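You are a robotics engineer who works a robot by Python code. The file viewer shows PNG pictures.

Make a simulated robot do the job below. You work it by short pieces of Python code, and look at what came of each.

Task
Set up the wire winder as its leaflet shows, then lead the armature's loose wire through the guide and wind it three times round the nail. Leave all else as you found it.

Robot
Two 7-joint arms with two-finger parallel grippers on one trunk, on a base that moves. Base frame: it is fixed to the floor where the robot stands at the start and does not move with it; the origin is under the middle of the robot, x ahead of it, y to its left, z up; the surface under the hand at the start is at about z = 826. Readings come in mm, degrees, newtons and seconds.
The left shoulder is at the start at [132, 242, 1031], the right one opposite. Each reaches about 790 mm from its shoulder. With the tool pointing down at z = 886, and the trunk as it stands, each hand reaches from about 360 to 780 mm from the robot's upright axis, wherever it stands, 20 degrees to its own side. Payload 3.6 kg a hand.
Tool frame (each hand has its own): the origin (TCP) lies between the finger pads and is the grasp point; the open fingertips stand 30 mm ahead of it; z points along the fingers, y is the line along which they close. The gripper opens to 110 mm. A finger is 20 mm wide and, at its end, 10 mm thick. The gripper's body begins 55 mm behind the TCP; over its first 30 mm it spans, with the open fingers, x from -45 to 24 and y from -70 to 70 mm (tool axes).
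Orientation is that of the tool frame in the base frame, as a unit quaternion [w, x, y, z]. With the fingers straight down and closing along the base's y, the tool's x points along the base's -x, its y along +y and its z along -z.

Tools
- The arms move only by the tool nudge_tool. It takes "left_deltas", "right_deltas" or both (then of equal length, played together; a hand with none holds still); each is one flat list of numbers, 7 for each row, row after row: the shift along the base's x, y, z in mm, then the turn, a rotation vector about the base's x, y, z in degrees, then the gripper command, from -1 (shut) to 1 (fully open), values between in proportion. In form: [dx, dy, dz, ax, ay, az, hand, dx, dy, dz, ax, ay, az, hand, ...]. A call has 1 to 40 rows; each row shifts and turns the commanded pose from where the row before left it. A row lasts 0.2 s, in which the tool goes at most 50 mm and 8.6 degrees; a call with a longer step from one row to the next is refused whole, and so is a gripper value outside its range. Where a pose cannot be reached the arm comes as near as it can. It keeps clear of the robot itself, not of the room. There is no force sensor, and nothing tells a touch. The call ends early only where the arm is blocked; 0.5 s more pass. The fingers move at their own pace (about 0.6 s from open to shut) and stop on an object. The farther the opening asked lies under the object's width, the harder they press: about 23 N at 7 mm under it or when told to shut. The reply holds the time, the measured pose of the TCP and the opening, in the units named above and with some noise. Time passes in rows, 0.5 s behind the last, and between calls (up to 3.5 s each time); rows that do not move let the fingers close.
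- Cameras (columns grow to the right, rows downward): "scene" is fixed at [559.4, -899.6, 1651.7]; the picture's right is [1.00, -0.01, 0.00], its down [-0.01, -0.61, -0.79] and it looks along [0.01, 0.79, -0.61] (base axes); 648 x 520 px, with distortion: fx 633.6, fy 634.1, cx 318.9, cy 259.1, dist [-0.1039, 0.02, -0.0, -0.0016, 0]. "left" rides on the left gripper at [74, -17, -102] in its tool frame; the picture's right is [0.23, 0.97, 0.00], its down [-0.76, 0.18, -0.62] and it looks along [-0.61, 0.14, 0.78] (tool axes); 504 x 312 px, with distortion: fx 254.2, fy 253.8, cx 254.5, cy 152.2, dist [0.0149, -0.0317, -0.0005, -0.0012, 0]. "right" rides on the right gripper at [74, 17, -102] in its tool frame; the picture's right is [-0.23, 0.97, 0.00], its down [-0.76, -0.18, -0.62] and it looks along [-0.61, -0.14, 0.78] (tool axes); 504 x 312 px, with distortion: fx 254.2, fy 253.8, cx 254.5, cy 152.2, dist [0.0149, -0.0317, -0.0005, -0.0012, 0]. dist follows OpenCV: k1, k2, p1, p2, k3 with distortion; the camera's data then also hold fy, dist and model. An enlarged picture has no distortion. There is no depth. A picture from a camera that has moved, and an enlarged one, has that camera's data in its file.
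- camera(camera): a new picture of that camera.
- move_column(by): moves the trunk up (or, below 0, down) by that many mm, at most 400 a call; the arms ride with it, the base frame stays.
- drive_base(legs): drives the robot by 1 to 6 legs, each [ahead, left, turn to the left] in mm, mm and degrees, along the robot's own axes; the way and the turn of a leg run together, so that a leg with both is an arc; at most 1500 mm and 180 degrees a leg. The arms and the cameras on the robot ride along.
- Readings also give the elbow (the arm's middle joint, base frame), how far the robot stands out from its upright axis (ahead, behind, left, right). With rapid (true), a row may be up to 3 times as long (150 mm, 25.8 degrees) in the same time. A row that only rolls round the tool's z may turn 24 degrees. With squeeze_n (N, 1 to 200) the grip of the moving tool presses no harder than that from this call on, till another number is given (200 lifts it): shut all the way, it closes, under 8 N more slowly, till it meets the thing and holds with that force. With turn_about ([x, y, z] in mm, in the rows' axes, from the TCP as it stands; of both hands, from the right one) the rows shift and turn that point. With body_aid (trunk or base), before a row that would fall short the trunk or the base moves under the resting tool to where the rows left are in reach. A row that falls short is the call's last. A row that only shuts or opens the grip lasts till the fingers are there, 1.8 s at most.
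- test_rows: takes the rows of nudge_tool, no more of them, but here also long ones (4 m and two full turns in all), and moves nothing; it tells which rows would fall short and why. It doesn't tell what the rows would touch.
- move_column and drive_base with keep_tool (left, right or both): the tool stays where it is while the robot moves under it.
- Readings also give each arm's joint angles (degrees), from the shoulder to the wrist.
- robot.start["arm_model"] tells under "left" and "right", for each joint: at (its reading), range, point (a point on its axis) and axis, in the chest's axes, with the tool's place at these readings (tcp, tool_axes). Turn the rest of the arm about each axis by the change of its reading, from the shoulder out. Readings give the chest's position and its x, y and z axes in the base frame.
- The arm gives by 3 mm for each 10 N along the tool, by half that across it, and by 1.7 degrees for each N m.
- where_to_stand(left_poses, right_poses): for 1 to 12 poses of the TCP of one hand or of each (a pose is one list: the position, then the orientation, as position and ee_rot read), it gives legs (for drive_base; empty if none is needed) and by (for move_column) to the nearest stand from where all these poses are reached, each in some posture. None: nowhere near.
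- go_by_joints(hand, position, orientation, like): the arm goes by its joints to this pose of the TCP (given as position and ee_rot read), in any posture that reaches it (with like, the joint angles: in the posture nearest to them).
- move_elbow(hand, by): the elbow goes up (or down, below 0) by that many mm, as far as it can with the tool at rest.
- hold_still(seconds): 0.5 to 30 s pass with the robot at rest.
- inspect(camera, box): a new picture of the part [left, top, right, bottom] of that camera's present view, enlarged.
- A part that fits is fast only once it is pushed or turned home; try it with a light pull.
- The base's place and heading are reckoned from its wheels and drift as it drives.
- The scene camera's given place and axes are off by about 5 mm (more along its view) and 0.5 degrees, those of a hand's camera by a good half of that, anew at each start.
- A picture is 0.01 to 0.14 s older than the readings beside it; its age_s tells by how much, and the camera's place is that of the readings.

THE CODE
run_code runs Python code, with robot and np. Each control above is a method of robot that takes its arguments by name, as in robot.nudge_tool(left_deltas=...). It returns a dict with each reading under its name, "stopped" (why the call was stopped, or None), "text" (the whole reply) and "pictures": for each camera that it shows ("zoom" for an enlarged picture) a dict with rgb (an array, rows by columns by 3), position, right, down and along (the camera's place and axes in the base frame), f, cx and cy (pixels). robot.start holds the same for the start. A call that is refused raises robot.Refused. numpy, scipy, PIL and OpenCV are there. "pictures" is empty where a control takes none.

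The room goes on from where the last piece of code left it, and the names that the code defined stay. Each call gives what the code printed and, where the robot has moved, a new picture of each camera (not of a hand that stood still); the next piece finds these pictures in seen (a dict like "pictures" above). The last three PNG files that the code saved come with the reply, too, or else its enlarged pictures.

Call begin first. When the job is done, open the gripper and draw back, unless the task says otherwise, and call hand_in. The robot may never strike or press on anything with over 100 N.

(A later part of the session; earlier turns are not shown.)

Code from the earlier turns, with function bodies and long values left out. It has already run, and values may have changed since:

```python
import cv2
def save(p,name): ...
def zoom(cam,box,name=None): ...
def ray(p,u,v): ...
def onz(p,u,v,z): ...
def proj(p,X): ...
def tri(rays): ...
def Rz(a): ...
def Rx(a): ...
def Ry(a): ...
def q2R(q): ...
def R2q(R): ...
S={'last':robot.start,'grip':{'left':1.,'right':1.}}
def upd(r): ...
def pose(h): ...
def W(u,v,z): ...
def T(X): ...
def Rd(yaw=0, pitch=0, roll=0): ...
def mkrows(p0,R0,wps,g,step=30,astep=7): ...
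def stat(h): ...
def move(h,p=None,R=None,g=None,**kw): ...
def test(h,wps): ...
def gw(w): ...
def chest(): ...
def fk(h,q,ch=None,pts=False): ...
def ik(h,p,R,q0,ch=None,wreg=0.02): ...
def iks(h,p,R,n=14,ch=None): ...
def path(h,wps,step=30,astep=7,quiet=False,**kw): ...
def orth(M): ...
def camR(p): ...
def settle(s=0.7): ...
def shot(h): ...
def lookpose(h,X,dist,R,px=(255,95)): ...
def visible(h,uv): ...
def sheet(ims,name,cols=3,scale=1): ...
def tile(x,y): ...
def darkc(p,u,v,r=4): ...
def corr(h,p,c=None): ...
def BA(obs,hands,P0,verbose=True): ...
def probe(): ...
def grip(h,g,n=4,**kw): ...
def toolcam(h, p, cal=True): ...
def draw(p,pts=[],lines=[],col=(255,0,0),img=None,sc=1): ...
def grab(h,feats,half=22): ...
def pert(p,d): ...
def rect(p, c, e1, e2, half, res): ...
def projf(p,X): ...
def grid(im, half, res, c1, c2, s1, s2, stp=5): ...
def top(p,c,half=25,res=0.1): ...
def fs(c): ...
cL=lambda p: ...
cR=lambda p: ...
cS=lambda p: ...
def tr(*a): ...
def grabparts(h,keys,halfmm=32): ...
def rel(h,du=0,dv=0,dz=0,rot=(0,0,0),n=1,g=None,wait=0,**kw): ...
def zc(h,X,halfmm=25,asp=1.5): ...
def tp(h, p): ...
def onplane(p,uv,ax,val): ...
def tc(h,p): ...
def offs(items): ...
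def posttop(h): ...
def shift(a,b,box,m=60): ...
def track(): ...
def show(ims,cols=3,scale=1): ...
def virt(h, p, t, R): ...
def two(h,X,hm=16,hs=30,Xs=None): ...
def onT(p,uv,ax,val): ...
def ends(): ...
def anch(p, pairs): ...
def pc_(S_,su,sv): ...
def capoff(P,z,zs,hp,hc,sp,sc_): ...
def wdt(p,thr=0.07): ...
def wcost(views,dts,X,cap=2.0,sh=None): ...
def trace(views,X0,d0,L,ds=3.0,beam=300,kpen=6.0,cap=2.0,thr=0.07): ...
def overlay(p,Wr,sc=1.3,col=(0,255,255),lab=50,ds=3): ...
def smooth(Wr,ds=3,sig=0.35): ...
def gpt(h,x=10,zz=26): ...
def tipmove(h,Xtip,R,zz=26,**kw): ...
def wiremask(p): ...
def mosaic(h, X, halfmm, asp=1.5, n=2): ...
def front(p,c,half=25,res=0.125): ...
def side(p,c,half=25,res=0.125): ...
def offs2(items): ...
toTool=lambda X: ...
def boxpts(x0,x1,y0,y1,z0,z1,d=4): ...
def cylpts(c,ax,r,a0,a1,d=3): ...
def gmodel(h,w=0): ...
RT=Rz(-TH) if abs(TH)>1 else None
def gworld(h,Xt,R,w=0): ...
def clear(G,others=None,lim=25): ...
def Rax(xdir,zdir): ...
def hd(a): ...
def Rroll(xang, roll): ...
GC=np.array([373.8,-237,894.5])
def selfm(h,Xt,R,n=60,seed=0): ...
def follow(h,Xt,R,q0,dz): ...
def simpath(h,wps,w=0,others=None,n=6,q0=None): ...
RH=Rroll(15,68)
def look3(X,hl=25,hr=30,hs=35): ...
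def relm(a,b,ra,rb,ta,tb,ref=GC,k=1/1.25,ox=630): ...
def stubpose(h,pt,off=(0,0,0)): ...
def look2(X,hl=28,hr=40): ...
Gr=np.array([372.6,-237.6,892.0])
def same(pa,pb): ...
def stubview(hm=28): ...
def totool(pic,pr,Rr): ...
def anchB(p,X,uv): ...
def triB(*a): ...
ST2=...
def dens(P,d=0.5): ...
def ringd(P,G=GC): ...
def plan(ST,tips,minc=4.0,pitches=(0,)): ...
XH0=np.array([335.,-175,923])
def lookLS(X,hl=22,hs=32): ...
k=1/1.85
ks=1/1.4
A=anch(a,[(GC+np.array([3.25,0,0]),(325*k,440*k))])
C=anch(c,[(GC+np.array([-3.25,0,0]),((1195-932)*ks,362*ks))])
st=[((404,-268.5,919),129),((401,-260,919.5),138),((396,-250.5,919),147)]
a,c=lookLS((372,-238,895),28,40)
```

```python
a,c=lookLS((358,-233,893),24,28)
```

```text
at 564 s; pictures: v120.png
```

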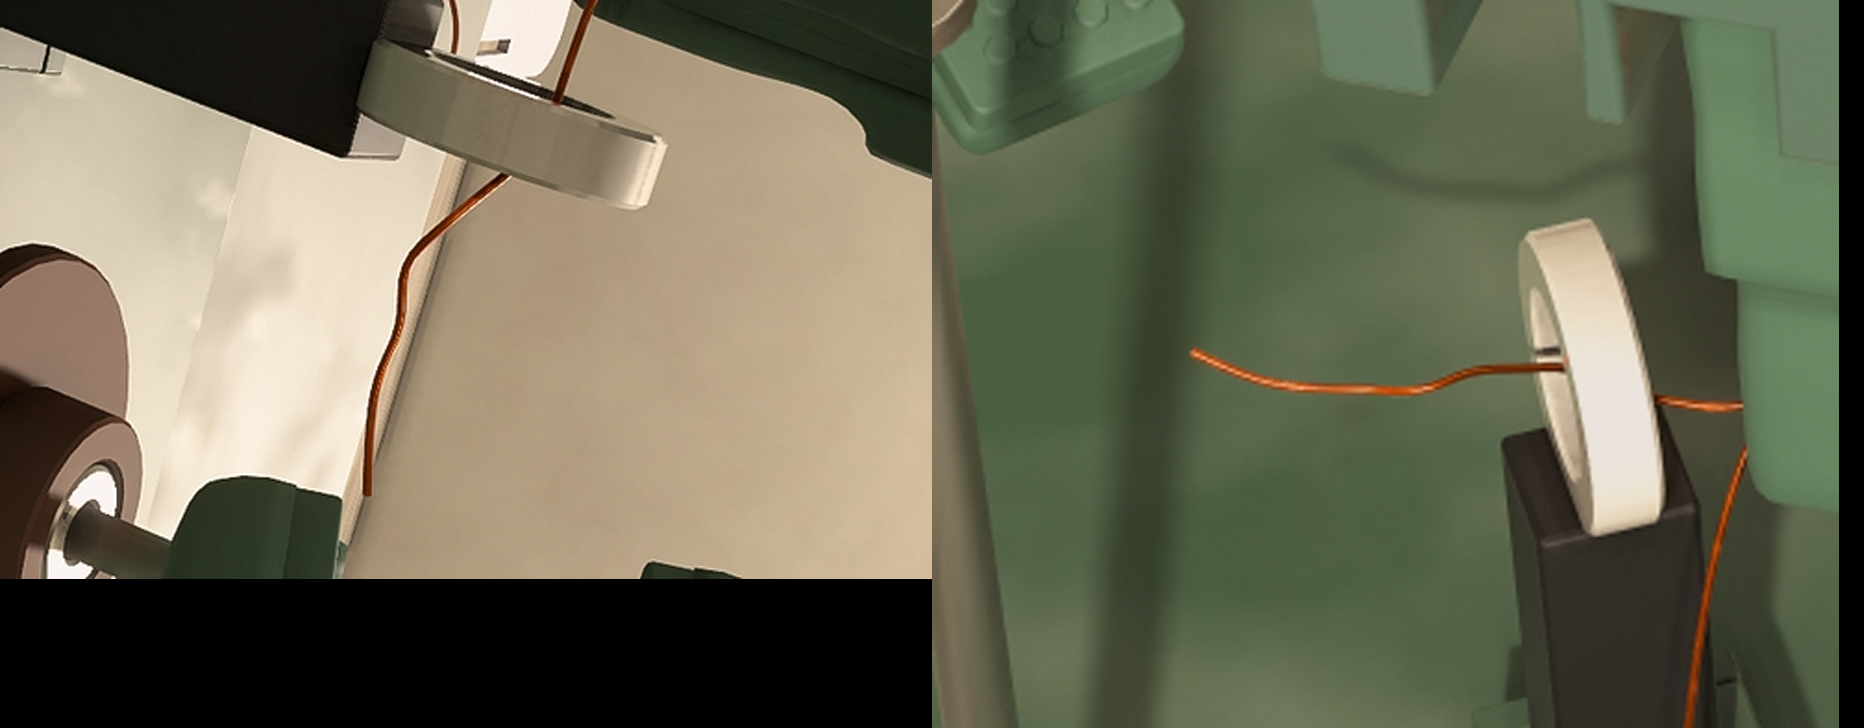

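```python
A=anch(a,[(Gr+np.array([3.25,0,0]),(527*k,85*k))]); C=anch(c,[(Gr+np.array([-3.25,0,0]),((1556-932)*ks,384*ks))])
print('left sees rear centre at',onT(a,(527*k,85*k),1,-237.6).round(1),'tool',T(tp('left',a)[0]).round(1),XH0)
PS=[]
for ul,us in [((367,495),(1192,352)),((378,385),(1295,387)),((402,325),(1420,390)),((410,260),(1480,371))]:
    X,e=tr((A,(ul[0]*k,ul[1]*k)),(C,((us[0]-932)*ks,us[1]*ks))); print(X,e); PS.append(X)
Gright=gworld('right',np.array([396,-250.5,919])+np.array([0,-1,2]),Rd(147-360))
for xa in (0,5,15):
    R_=Rroll(xa,68); M=RT@R_; Xp=np.array([351.,-233,888.5])-M@np.array([0,0,21.])
    print(xa,Xp.round(1),[ (M.T@(p-Xp)).round(1).tolist() for p in PS],clear(gworld('left',Xp+GC-Gr,R_,14),Gright))
```

```text
left sees rear centre at [ 374.3 -237.6  891. ] tool [ 332.8 -173.3  921.2] [ 335. -175.  923.]
[ 342.19 -225.34  893.15] [0.35 0.35]
[ 349.92 -229.    890.11] [0.57 0.57]
[ 357.18 -231.92  889.75] [1.89 1.89]
[ 362.43 -230.81  889.16] [1.9 1.9]
0 [ 351.  -213.5  896.4] [[-8.8, 1.4, 12.2], [-1.1, 0.0, 16.7], [6.2, 0.8, 19.5], [11.4, -0.2, 18.7]] {'fing-guide': 5.8, 'fing-o_fing': 21.3, 'cam-post1': 1.7}
5 [ 349.3 -213.6  896.4] [[-8.1, 1.2, 11.5], [-0.7, -0.0, 16.6], [6.2, 1.0, 20.0], [11.6, 0.2, 19.6]] {'fing-guide': 5.4, 'fing-o_fing': 20.5, 'cam-post1': 7.9}
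15 [ 346.  -214.2  896.4] [[-6.5, 0.7, 10.3], [-0.0, -0.1, 16.6], [6.2, 1.4, 21.0], [11.6, 0.9, 21.5]] {'fing-guide': 4.7, 'fing-o_fing': 19.5, 'cam-post1': 21.7}
at 564 s; pictures: none, as the robot has not moved
```

```python
XH=np.array([346.0,-214.0,897.0])
path('left',[(W(*(XH-RT@RH@np.array([0,0,25.]))),RH,gw(16))],step=6)
path('left',[(W(*XH),RH)],step=4)
settle(0.7)
a,c=lookLS((358,-233,891),24,32)
```

```text
left T [ 338.9  -191.46  905.5 ] zax [ 0.24 -0.9  -0.37] yax [ 0.09 -0.36  0.93] w 15.9 j [58.8, 37.7, -107.2, 100.9, 72.7, 9.0, -115.5] t 568.6
left T [ 346.48 -215.25  896.5 ] zax [ 0.24 -0.89 -0.38] yax [ 0.1  -0.37  0.92] w 15.9 j [53.6, 34.0, -100.4, 97.2, 76.2, 3.4, -118.4] t 570.6
at 571 s; pictures: scene, left, v121.png
```

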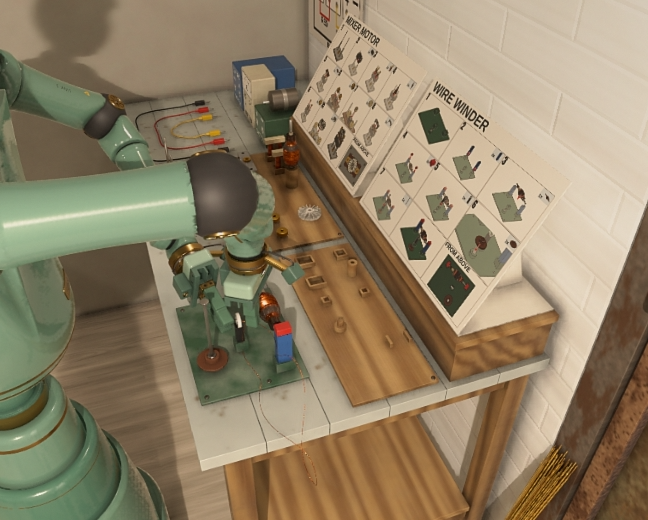

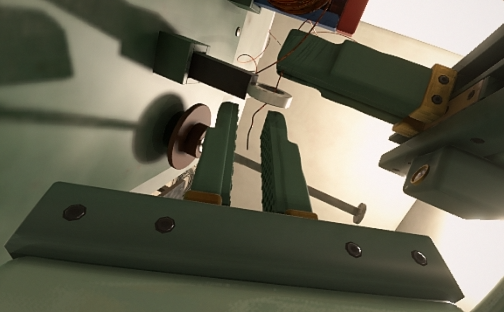

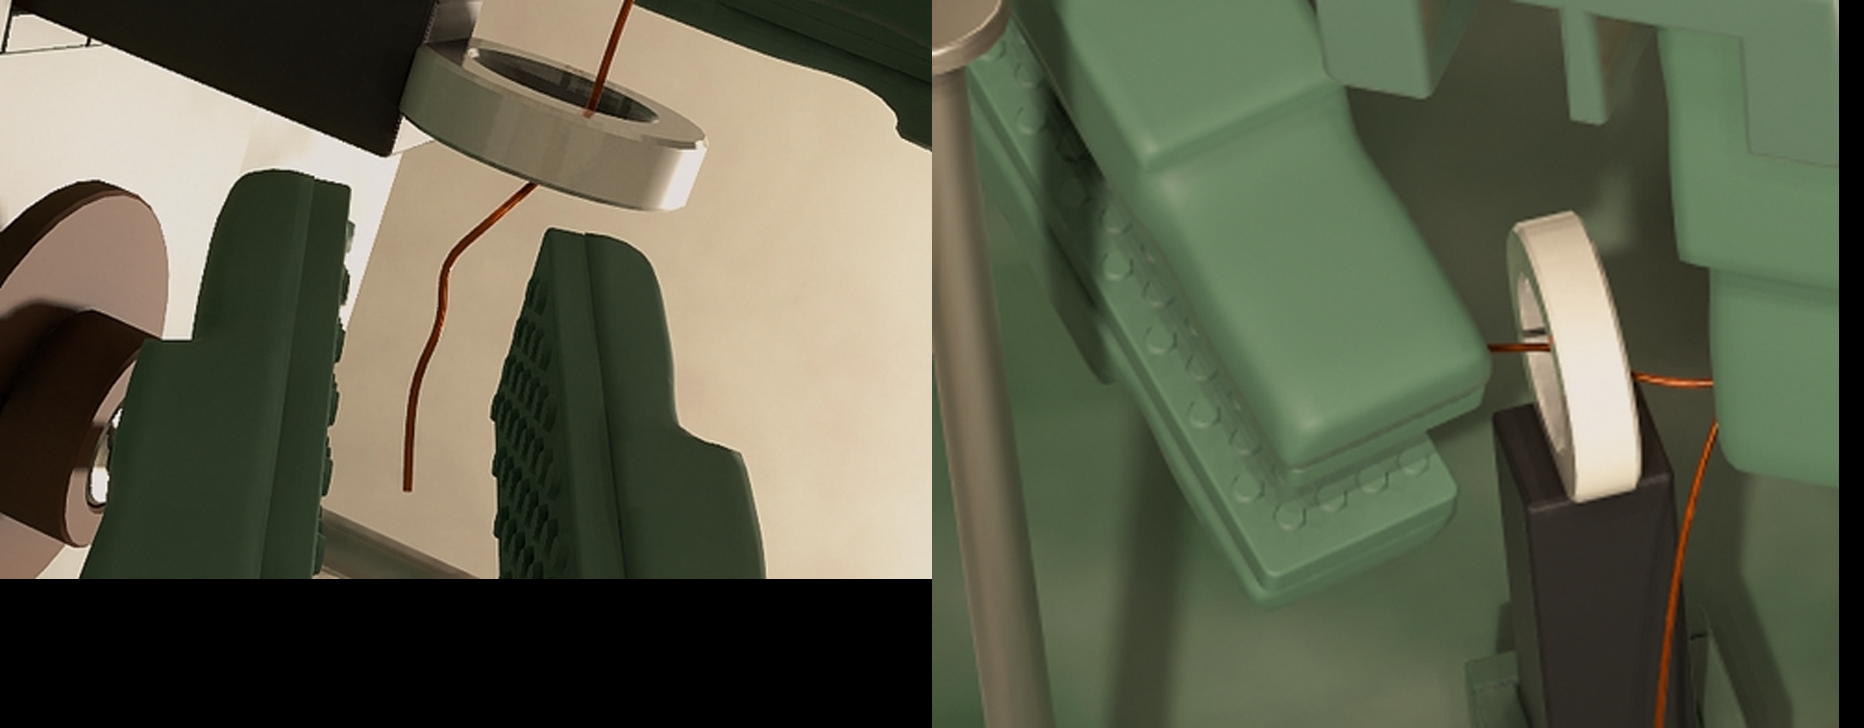

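```python
grip('left',gw(6),3); grip('left',-1,4); settle(0.5)
a0=zc('left',(372,-240,893),24,1.6)
grip('right',gw(8),4)
Xr=np.array([396,-250.5,919])+5*hd(237)
path('right',[(W(*(np.array([396,-250.5,919])+2.5*hd(237))),Rd(147-360),gw(13)),(W(*Xr),Rd(147-360),gw(18))],step=1.5)
settle(1.0); stat('right')
a=zc('left',(372,-240,893),24,1.6); b=zc('right',(392,-250,893),30,1.6)
show([a0,a,b],3,1.25)
```

```text
right T [ 394.14 -254.71  918.5 ] zax [ 0.  0. -1.] yax [-0.54 -0.84 -0.  ] w 18.0 j [96.5, 10.0, -128.7, 90.8, -103.7, 60.3, 95.3] t 576.5
right T [ 394.33 -254.78  918.7 ] zax [ 0.  0. -1.] yax [-0.54 -0.84 -0.  ] w 18.0 j [96.5, 10.0, -128.8, 90.8, -103.6, 60.3, 95.4] t 577.6
at 578 s; pictures: scene, right, left, v122.png
```

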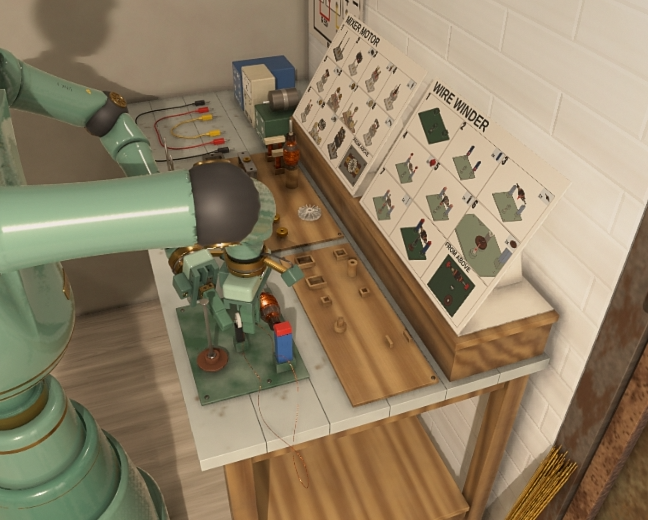

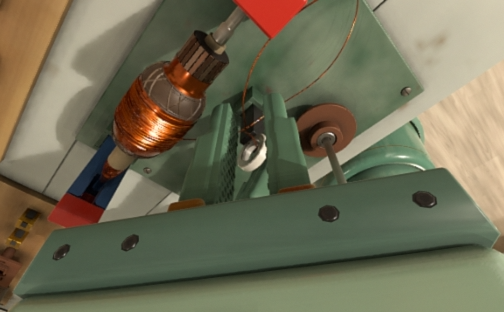

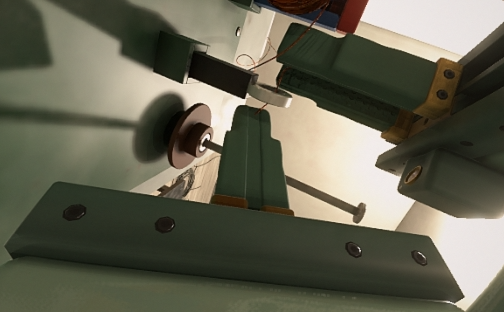

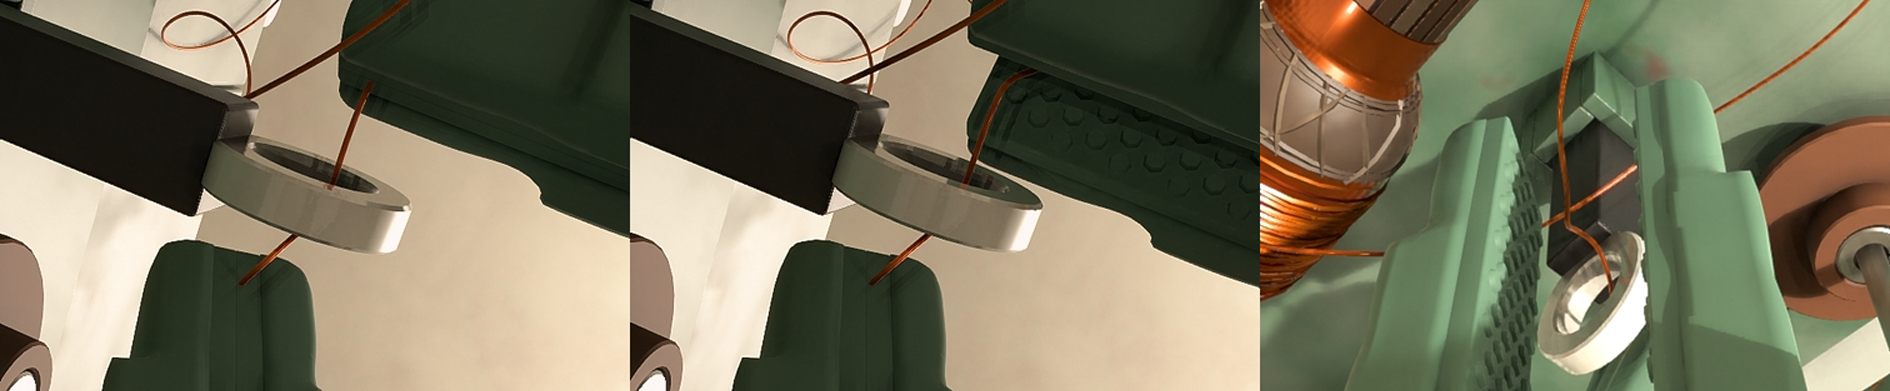

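```python
ims=[]
for dz in (4,10):
    path('right',[(W(*(Xr+np.array([0,0,dz]))),Rd(147-360))],step=2); settle(0.5)
    ims+= [zc('left',(378,-243,895),24,1.6)]
b=zc('right',(392,-250,893),30,1.6)
show(ims+[b],3,1.25)
```

```text
right T [ 391.74 -254.64  923.6 ] zax [-0. -0. -1.] yax [-0.54 -0.84  0.01] w 17.9 j [97.3, 9.9, -128.6, 91.3, -103.3, 61.1, 95.2] t 578.6
MISS [2.45 0.61 0.5 ] | ["right joints allow a turn about the tool's z of: [80.0, -270.0]", 'trunk travel left (down, up): [-405.0, 358.0]']
right T [ 395.73 -254.09  929.5 ] zax [ 0.  0. -1.] yax [-0.54 -0.84 -0.  ] w 17.8 j [97.7, 10.4, -128.2, 91.7, -103.0, 61.2, 94.9] t 580.1
at 581 s; pictures: scene, right, v123.png
```

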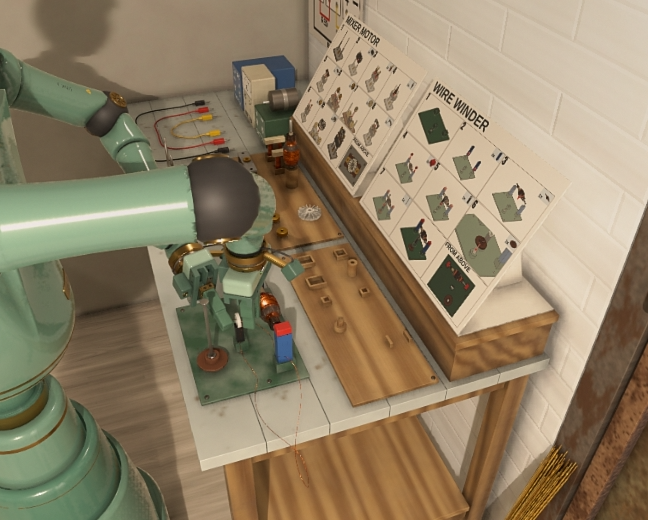

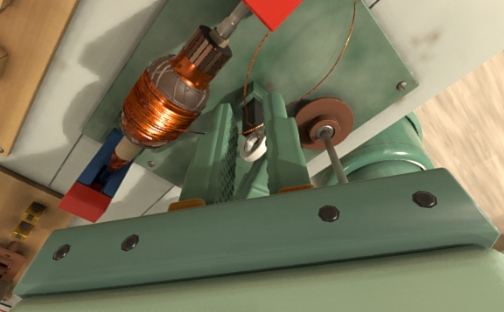

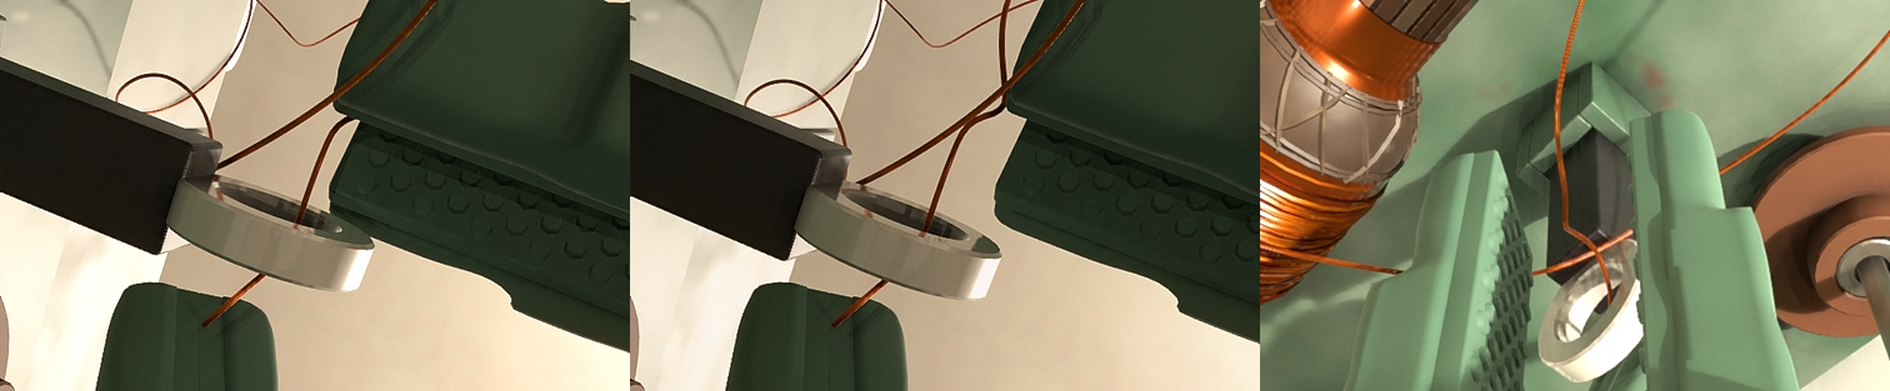

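```python
path('right',[(W(*(Xr+np.array([1,-1,22]))),Rd(147-360))],step=3)
path('right',[(W(*(Xr+np.array([2,-6,60]))),Rd(147-360))],step=6)
path('right',[(W(400,-310,1030),Rd(105-360),gw(100))],step=12,astep=5)
settle(1.0)
mR=mosaic('right',(385,-265,895),55,1.5,2); mL=mosaic('left',(378,-245,897),30,1.5,2); mS=mosaic('scene',(390,-340,890),150,1.25,2)
show([mR,mL],2); show([mS],1)
```

```text
MISS [-2.07 -1.    0.1 ] | ["right joints allow a turn about the tool's z of: [80.0, -270.0]", 'trunk travel left (down, up): [-405.0, 358.0]']
right T [ 392.2 -256.7  941.1] zax [ 0.  0. -1.] yax [-0.55 -0.83 -0.  ] w 18.0 j [99.4, 11.3, -127.8, 93.7, -102.9, 62.0, 95.7] t 581.7
right T [ 395.41 -261.27  977.9 ] zax [-0.  0. -1.] yax [-0.54 -0.84  0.  ] w 18.0 j [104.0, 13.4, -126.1, 96.8, -100.4, 65.1, 92.7] t 583.6
MISS [-0.63  2.1   0.7 ] | ["right joints allow a turn about the tool's z of: [80.0, -300.0]", 'trunk travel left (down, up): [-405.0, 358.0]']
right T [ 399.37 -307.9  1030.7 ] zax [-0.   -0.01 -1.  ] yax [-0.97 -0.26  0.  ] w 99.2 j [110.1, 23.2, -123.9, 103.2, -100.1, 71.7, 127.6] t 585.8
at 587 s; pictures: scene, right, v124.png, v125.png
```

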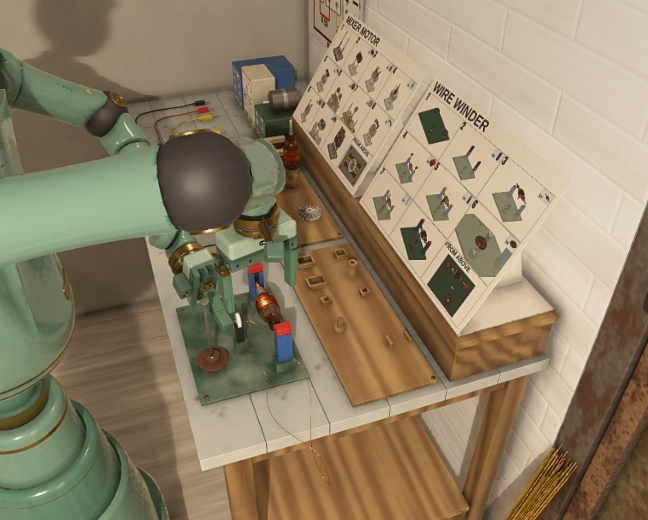

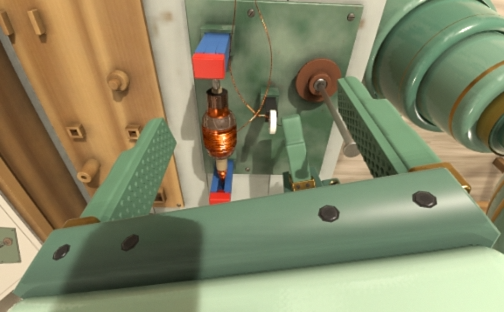

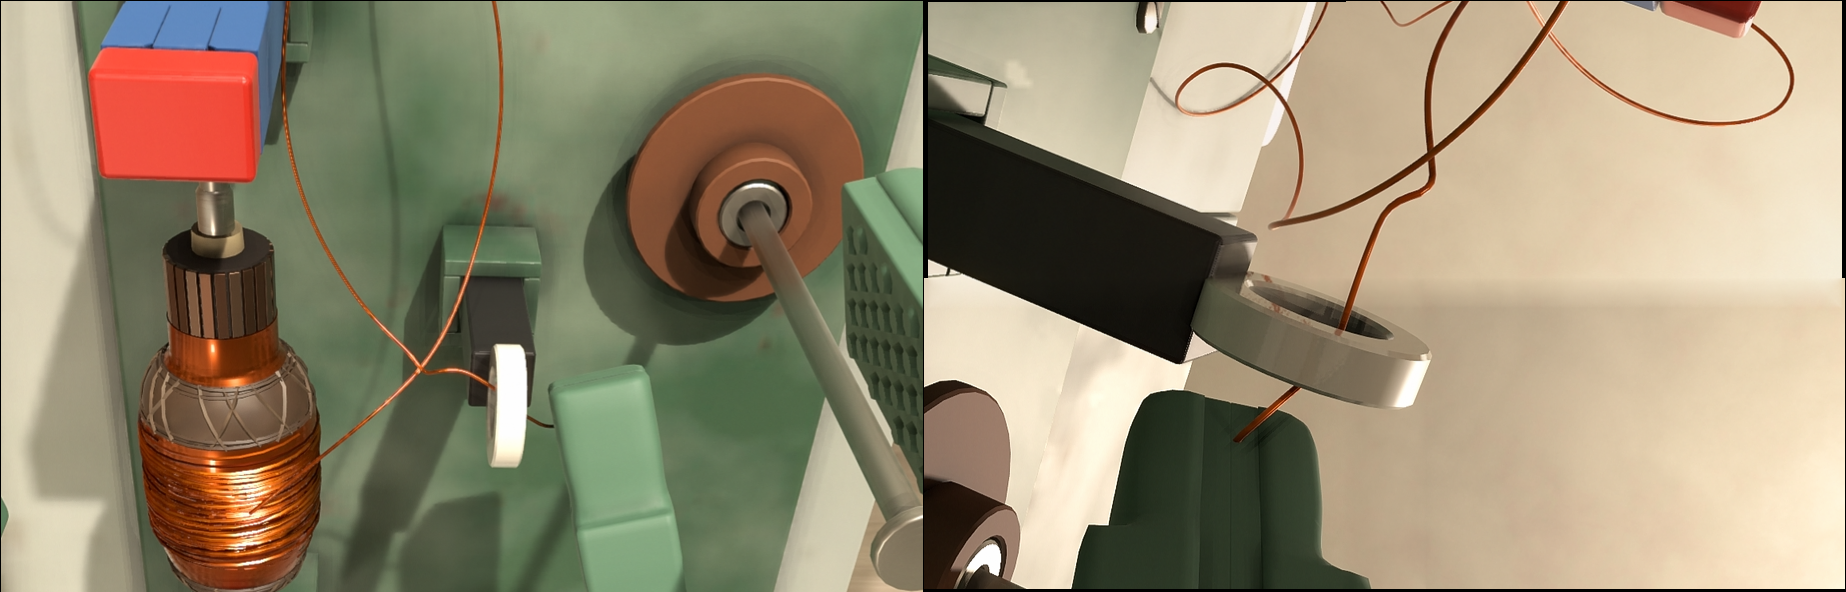

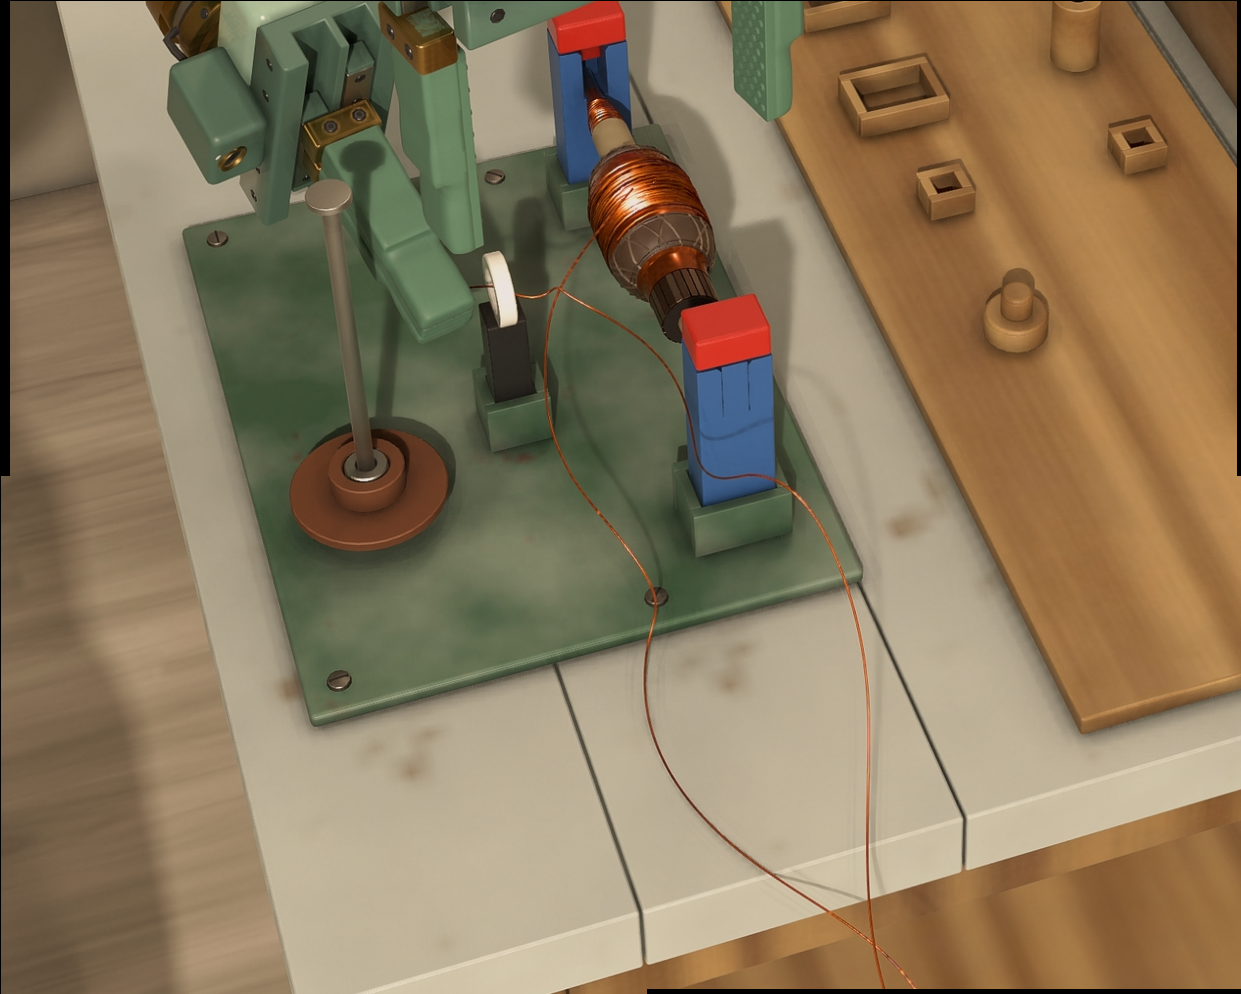

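```python
ims=[]
for d in (12,24,38):
    X=XH+d*hd(166)+np.array([0,0,min(d,24)*0.06])
    path('left',[(W(*X),RH)],step=2.5); settle(0.5)
    ims.append(zc('right',(372,-243,893),26,1.6))
show(ims,3,1.25)
```

```text
left T [ 334.68 -210.2   897.6 ] zax [ 0.25 -0.9  -0.37] yax [ 0.1  -0.36  0.93] w 0.0 j [51.0, 35.6, -98.6, 99.2, 80.7, 3.1, -125.1] t 588.3
MISS [ 1.18 -1.73 -1.14] | ["left joints allow a turn about the tool's z of: [240.0, -310.0]", 'trunk travel left (down, up): [-405.0, 358.0]']
left T [ 323.89 -209.93  897.3 ] zax [ 0.24 -0.9  -0.37] yax [ 0.09 -0.36  0.93] w 0.0 j [45.5, 36.9, -92.3, 101.1, 80.5, -1.7, -126.7] t 590.4
left T [ 309.78 -204.83  898.6 ] zax [ 0.24 -0.89 -0.38] yax [ 0.1  -0.37  0.93] w 0.0 j [36.8, 38.3, -82.7, 104.1, 73.6, -8.8, -121.7] t 592.9
at 594 s; pictures: scene, left, v126.png
```

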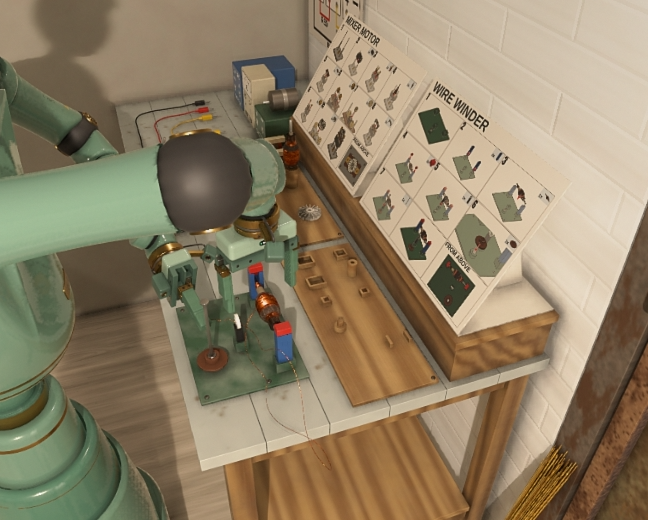

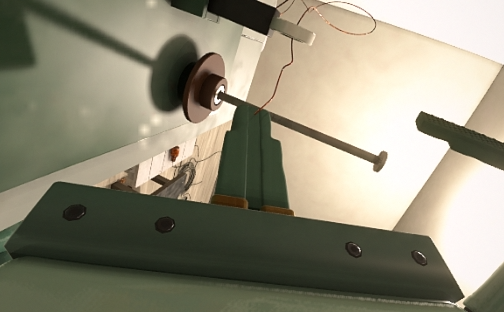

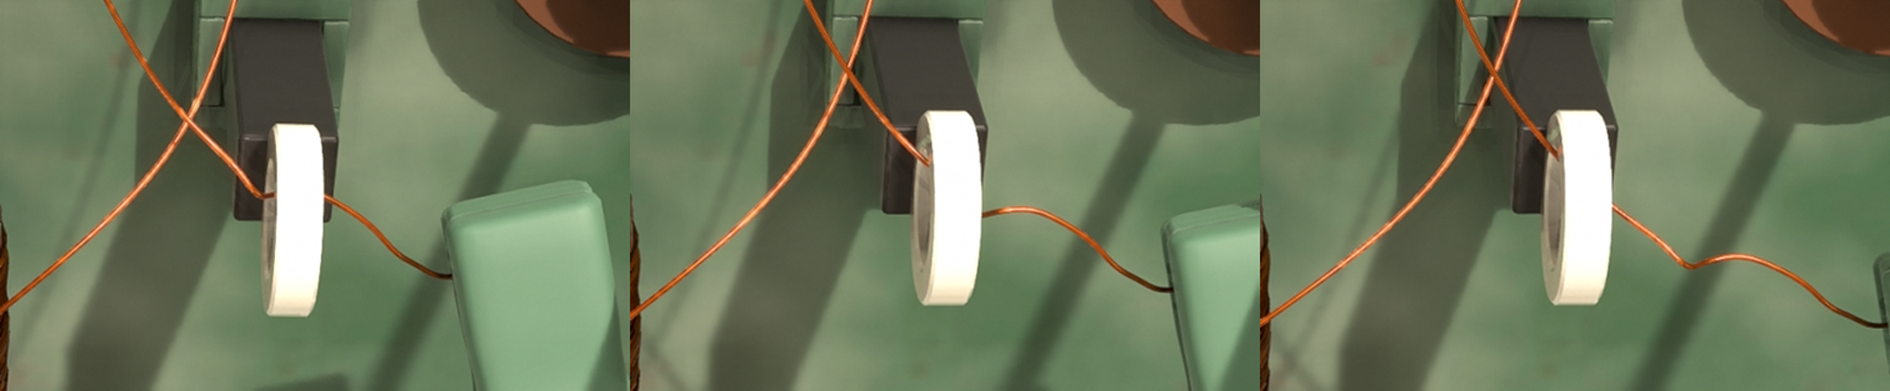

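```python
NAIL=np.array([317.3,-263.4,0])
XO=np.array([462,-440,1065.]); RO=Rd(130-360,25)
path('right',[(W(430,-380,1060),Rd(118-360,12),1),(W(*XO),RO)],step=15,astep=4)
print(T(S['last']['right_elbow']))
EX=np.array([10,0,21.])   # wire exit in the left tool
def lp(Xexit,R): return np.array(Xexit,float)-RT@R@EX,R
pl,Rl=pose('left'); print(T(pl+Rl@EX))
wl=[lp((300,-213,892),Rroll(5,55)),lp((275,-205,893),Rroll(-8,30)),lp((250,-197,894),Rroll(-18,8)),lp((232,-191,894),Rroll(-18,0))]
simpath('left',wl,0,gworld('right',XO,RO,110))
test('left',[(W(*x),R) for x,R in wl])
```

```text
right T [ 461.18 -440.62 1063.9 ] zax [-0.27  0.33 -0.9 ] yax [-0.77 -0.64 -0.  ] w 109.9 j [105.0, 39.6, -119.7, 75.3, -76.4, 90.9, 46.6] t 596.6
[ 263.05 -619.54 1326.3 ]
[ 324.12 -221.29  890.63]
[ 289. -197.  904.] [  37.   39.  -77.  110.   75.  -35. -111.] 0.0 el [ 162.  217. 1076.] wr [ 275.  -42. 1013.]
[ 267. -193.  911.] [ 41.  30. -74. 115.  79. -80. -91.] 0.0 el [ 191.  176. 1069.] wr [ 280.  -99. 1076.]
[ 241. -191.  915.] [  57.   20.  -91.  116.   86. -102.  -71.] 0.0 el [ 255.  123. 1108.] wr [ 250. -166. 1103.]
[ 222. -188.  915.] [  62.   15.  -99.  117.   90. -109.  -58.] 0.0 el [ 272.   97. 1124.] wr [ 223. -188. 1105.]
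{}
every row is in reach
at 597 s; pictures: scene, right
```

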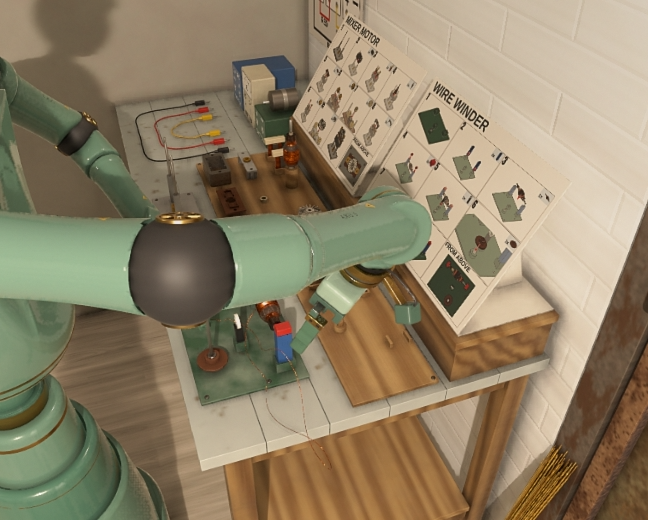

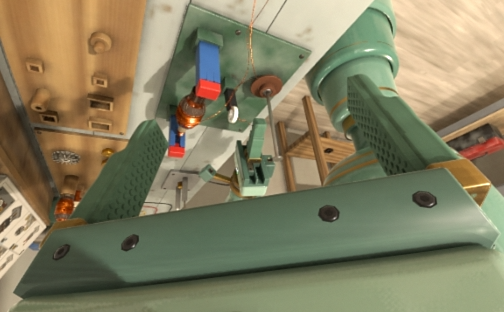

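```python
r=robot.move_elbow(hand='right',by=70); upd(r); print(T(S['last']['right_elbow']))
path('left',[(W(*x),R) for x,R in wl[:2]],step=4,astep=3)
settle(0.7)
def view(X=(330,-245,895),hr=75,hs=100):
    mR=mosaic('right',X,hr,1.5,2); mS=mosaic('scene',X,hs,1.5,2)
    f=940/mS['rgb'].shape[1]; f2=940/mR['rgb'].shape[1]
    show([cv2.resize(mR['rgb'],None,fx=f2,fy=f2,interpolation=cv2.INTER_AREA if f2<1 else cv2.INTER_CUBIC),cv2.resize(mS['rgb'],None,fx=f,fy=f,interpolation=cv2.INTER_AREA)],2)
    return mR,mS,1/f2,1/f
mR,mS,kr,ks=view()
```

```text
[ 271.48 -582.8  1373.5 ]
left T [ 265.85 -193.66  910.5 ] zax [-0.07 -0.5  -0.86] yax [-0.12 -0.86  0.5 ] w 0.0 j [55.4, 31.8, -90.1, 114.7, 77.0, -65.8, -87.4] t 601.3
at 602 s; pictures: scene, left, v127.png
```

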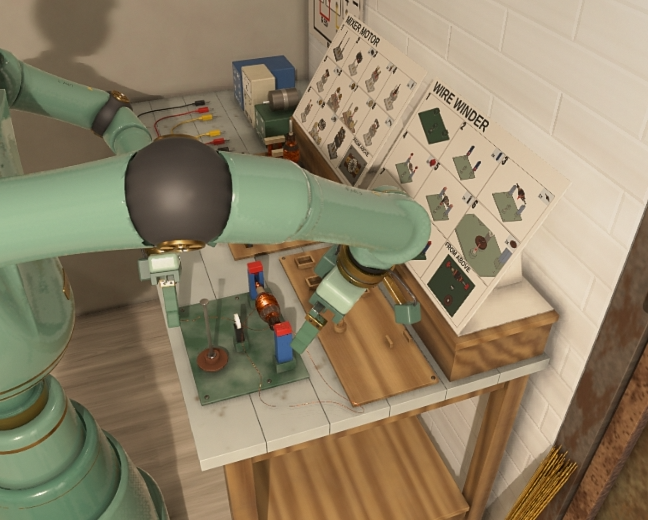

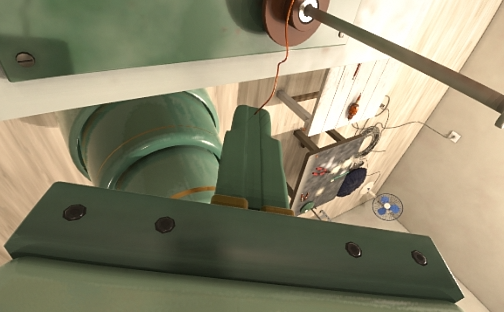

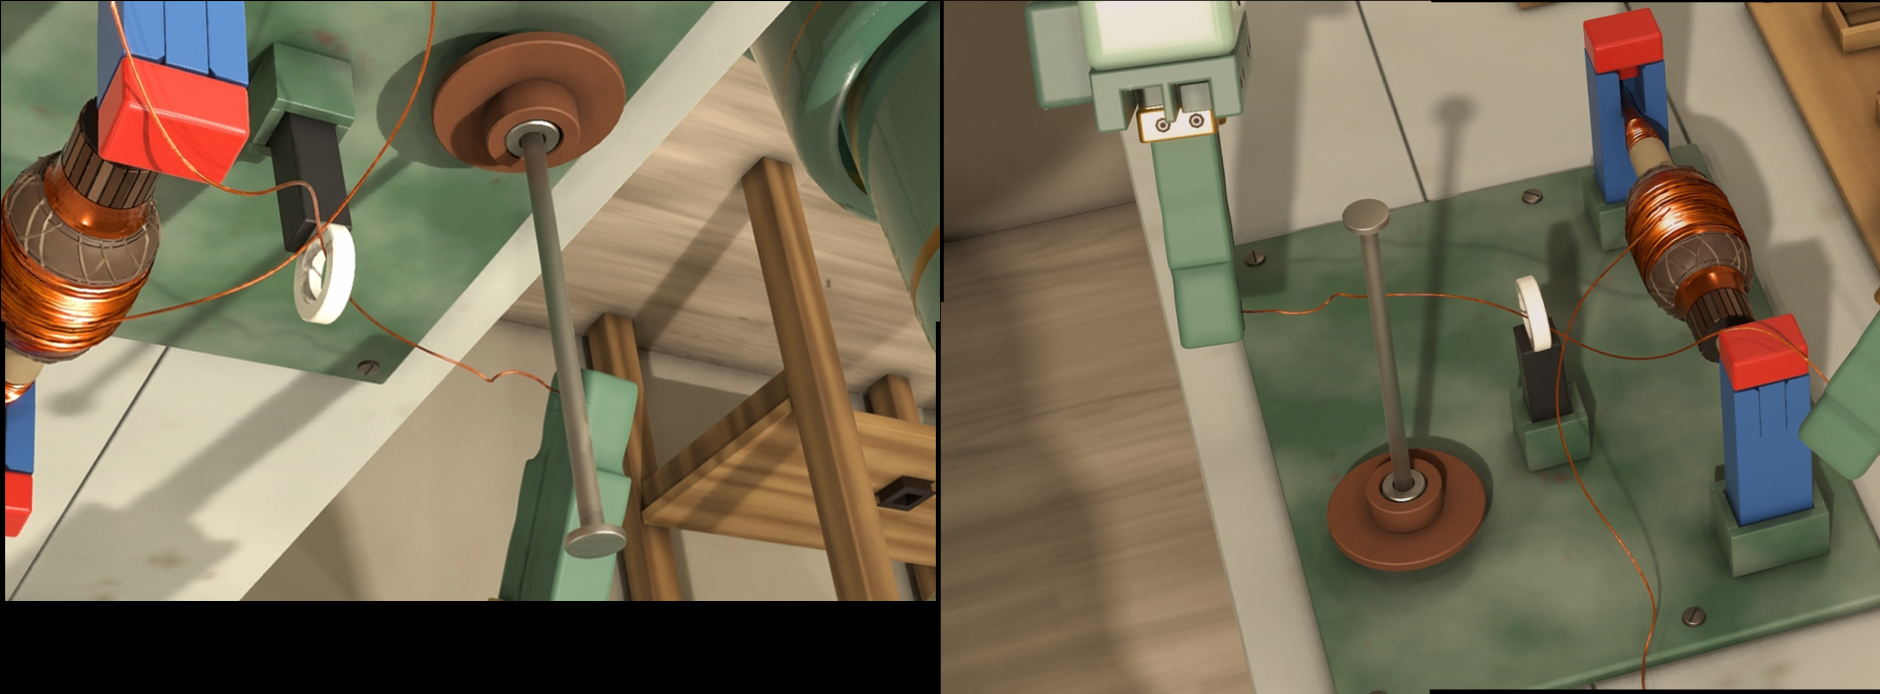

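```python
mR=mosaic('right',(420,-320,915),85,1.3,2); mS=mosaic('scene',(430,-350,900),125,1.3,2)
print(mR['rgb'].shape,mS['rgb'].shape)
show([mR,mS],2)
```

```text
(595, 873, 3) (984, 1256, 3)
at 602 s; pictures: v128.png
```

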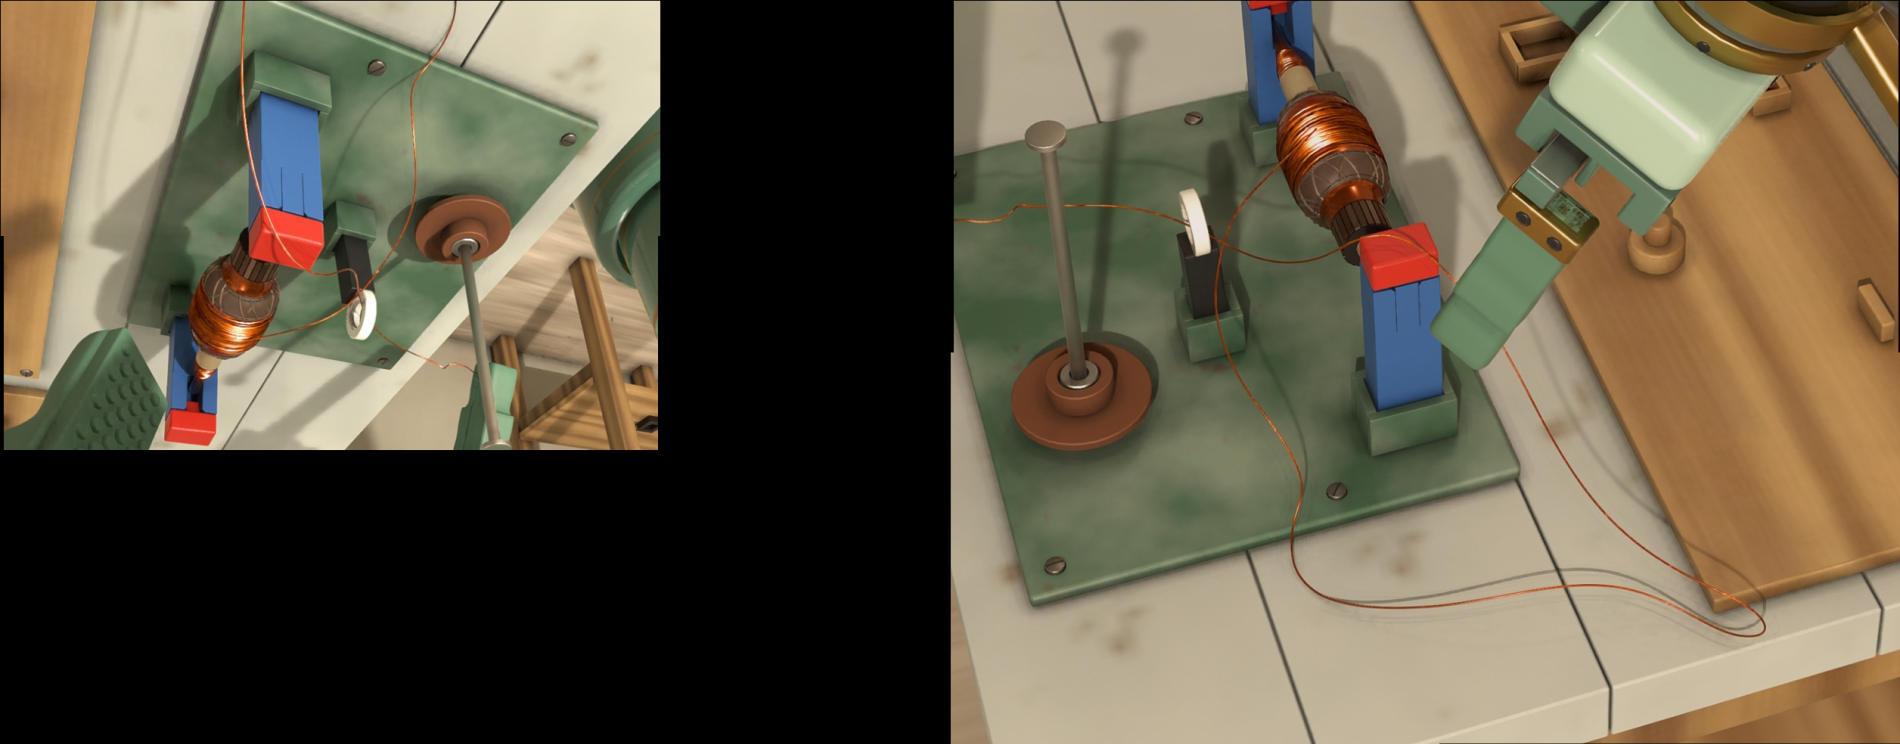

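```python
kk=1256/950
def curvematch(p1,pts1,p2,poly2):
    poly=np.array(poly2,float); s=np.r_[0,np.cumsum(np.linalg.norm(np.diff(poly,axis=0),axis=1))]; t=np.arange(0,s[-1],1.0)
    Q=np.stack([np.interp(t,s,poly[:,i]) for i in range(2)],1); out=[]
    for uv in pts1:
        r=[tr((p1,tuple(uv)),(p2,tuple(q))) for q in Q]; e=np.array([x[1][0] for x in r])
        loc=[i for i in range(1,len(e)-1) if e[i]<=e[i-1] and e[i]<=e[i+1] and e[i]<1.5]
        print(np.round(uv),[(r[i][0].round(0).tolist()) for i in loc])
polyS=[((x-950)*kk,y*kk) for x,y in [(1210,235),(1250,257),(1290,262),(1330,254),(1365,239),(1390,235),(1420,245),(1452,278),(1505,350),(1560,455),(1620,530),(1700,583),(1760,615)]]
ptsR=[(x*kk,y*kk) for x,y in [(358,290),(352,271),(330,273),(305,268),(285,250),(268,215),(253,160),(245,100),(243,30)]]
curvematch(mR,ptsR,mS,polyS)
```

```text
[473. 383.] [[382.0, -262.0, 894.0], [383.0, -262.0, 895.0], [414.0, -327.0, 949.0], [414.0, -328.0, 949.0], [418.0, -336.0, 956.0], [422.0, -345.0, 963.0]]
[465. 358.] [[397.0, -287.0, 906.0], [429.0, -355.0, 965.0]]
[436. 361.] [[390.0, -246.0, 874.0], [414.0, -302.0, 922.0], [420.0, -315.0, 935.0], [421.0, -317.0, 937.0], [422.0, -319.0, 939.0], [423.0, -321.0, 941.0], [424.0, -324.0, 943.0], [429.0, -337.0, 952.0]]
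[403. 354.] [[392.0, -216.0, 849.0], [422.0, -294.0, 916.0], [430.0, -316.0, 935.0]]
[377. 331.] [[405.0, -223.0, 846.0], [416.0, -254.0, 874.0], [438.0, -317.0, 929.0]]
[354. 284.] [[446.0, -321.0, 918.0]]
[334. 212.] [[455.0, -331.0, 903.0]]
[324. 132.] [[462.0, -346.0, 891.0]]
[321.  40.] [[467.0, -362.0, 877.0]]
at 602 s; pictures: none, as the robot has not moved
```

```python
path('left',[(W(*x),R) for x,R in wl[2:]],step=3,astep=3)
settle(0.7)
mR,mS,kr,ks=view((345,-255,895),85,125)
```

```text
MISS [ 2.18 -0.46  0.6 ] | ["left joints allow a turn about the tool's z of: [110.0, -230.0]", 'trunk travel left (down, up): [-405.0, 358.0]']
left T [ 224.66 -188.37  915.6 ] zax [ 0.  0. -1.] yax [-0.31 -0.95 -0.  ] w 0.0 j [70.1, 13.3, -106.0, 116.5, 90.1, -99.5, -58.6] t 605.6
at 606 s; pictures: scene, left, v129.png
```

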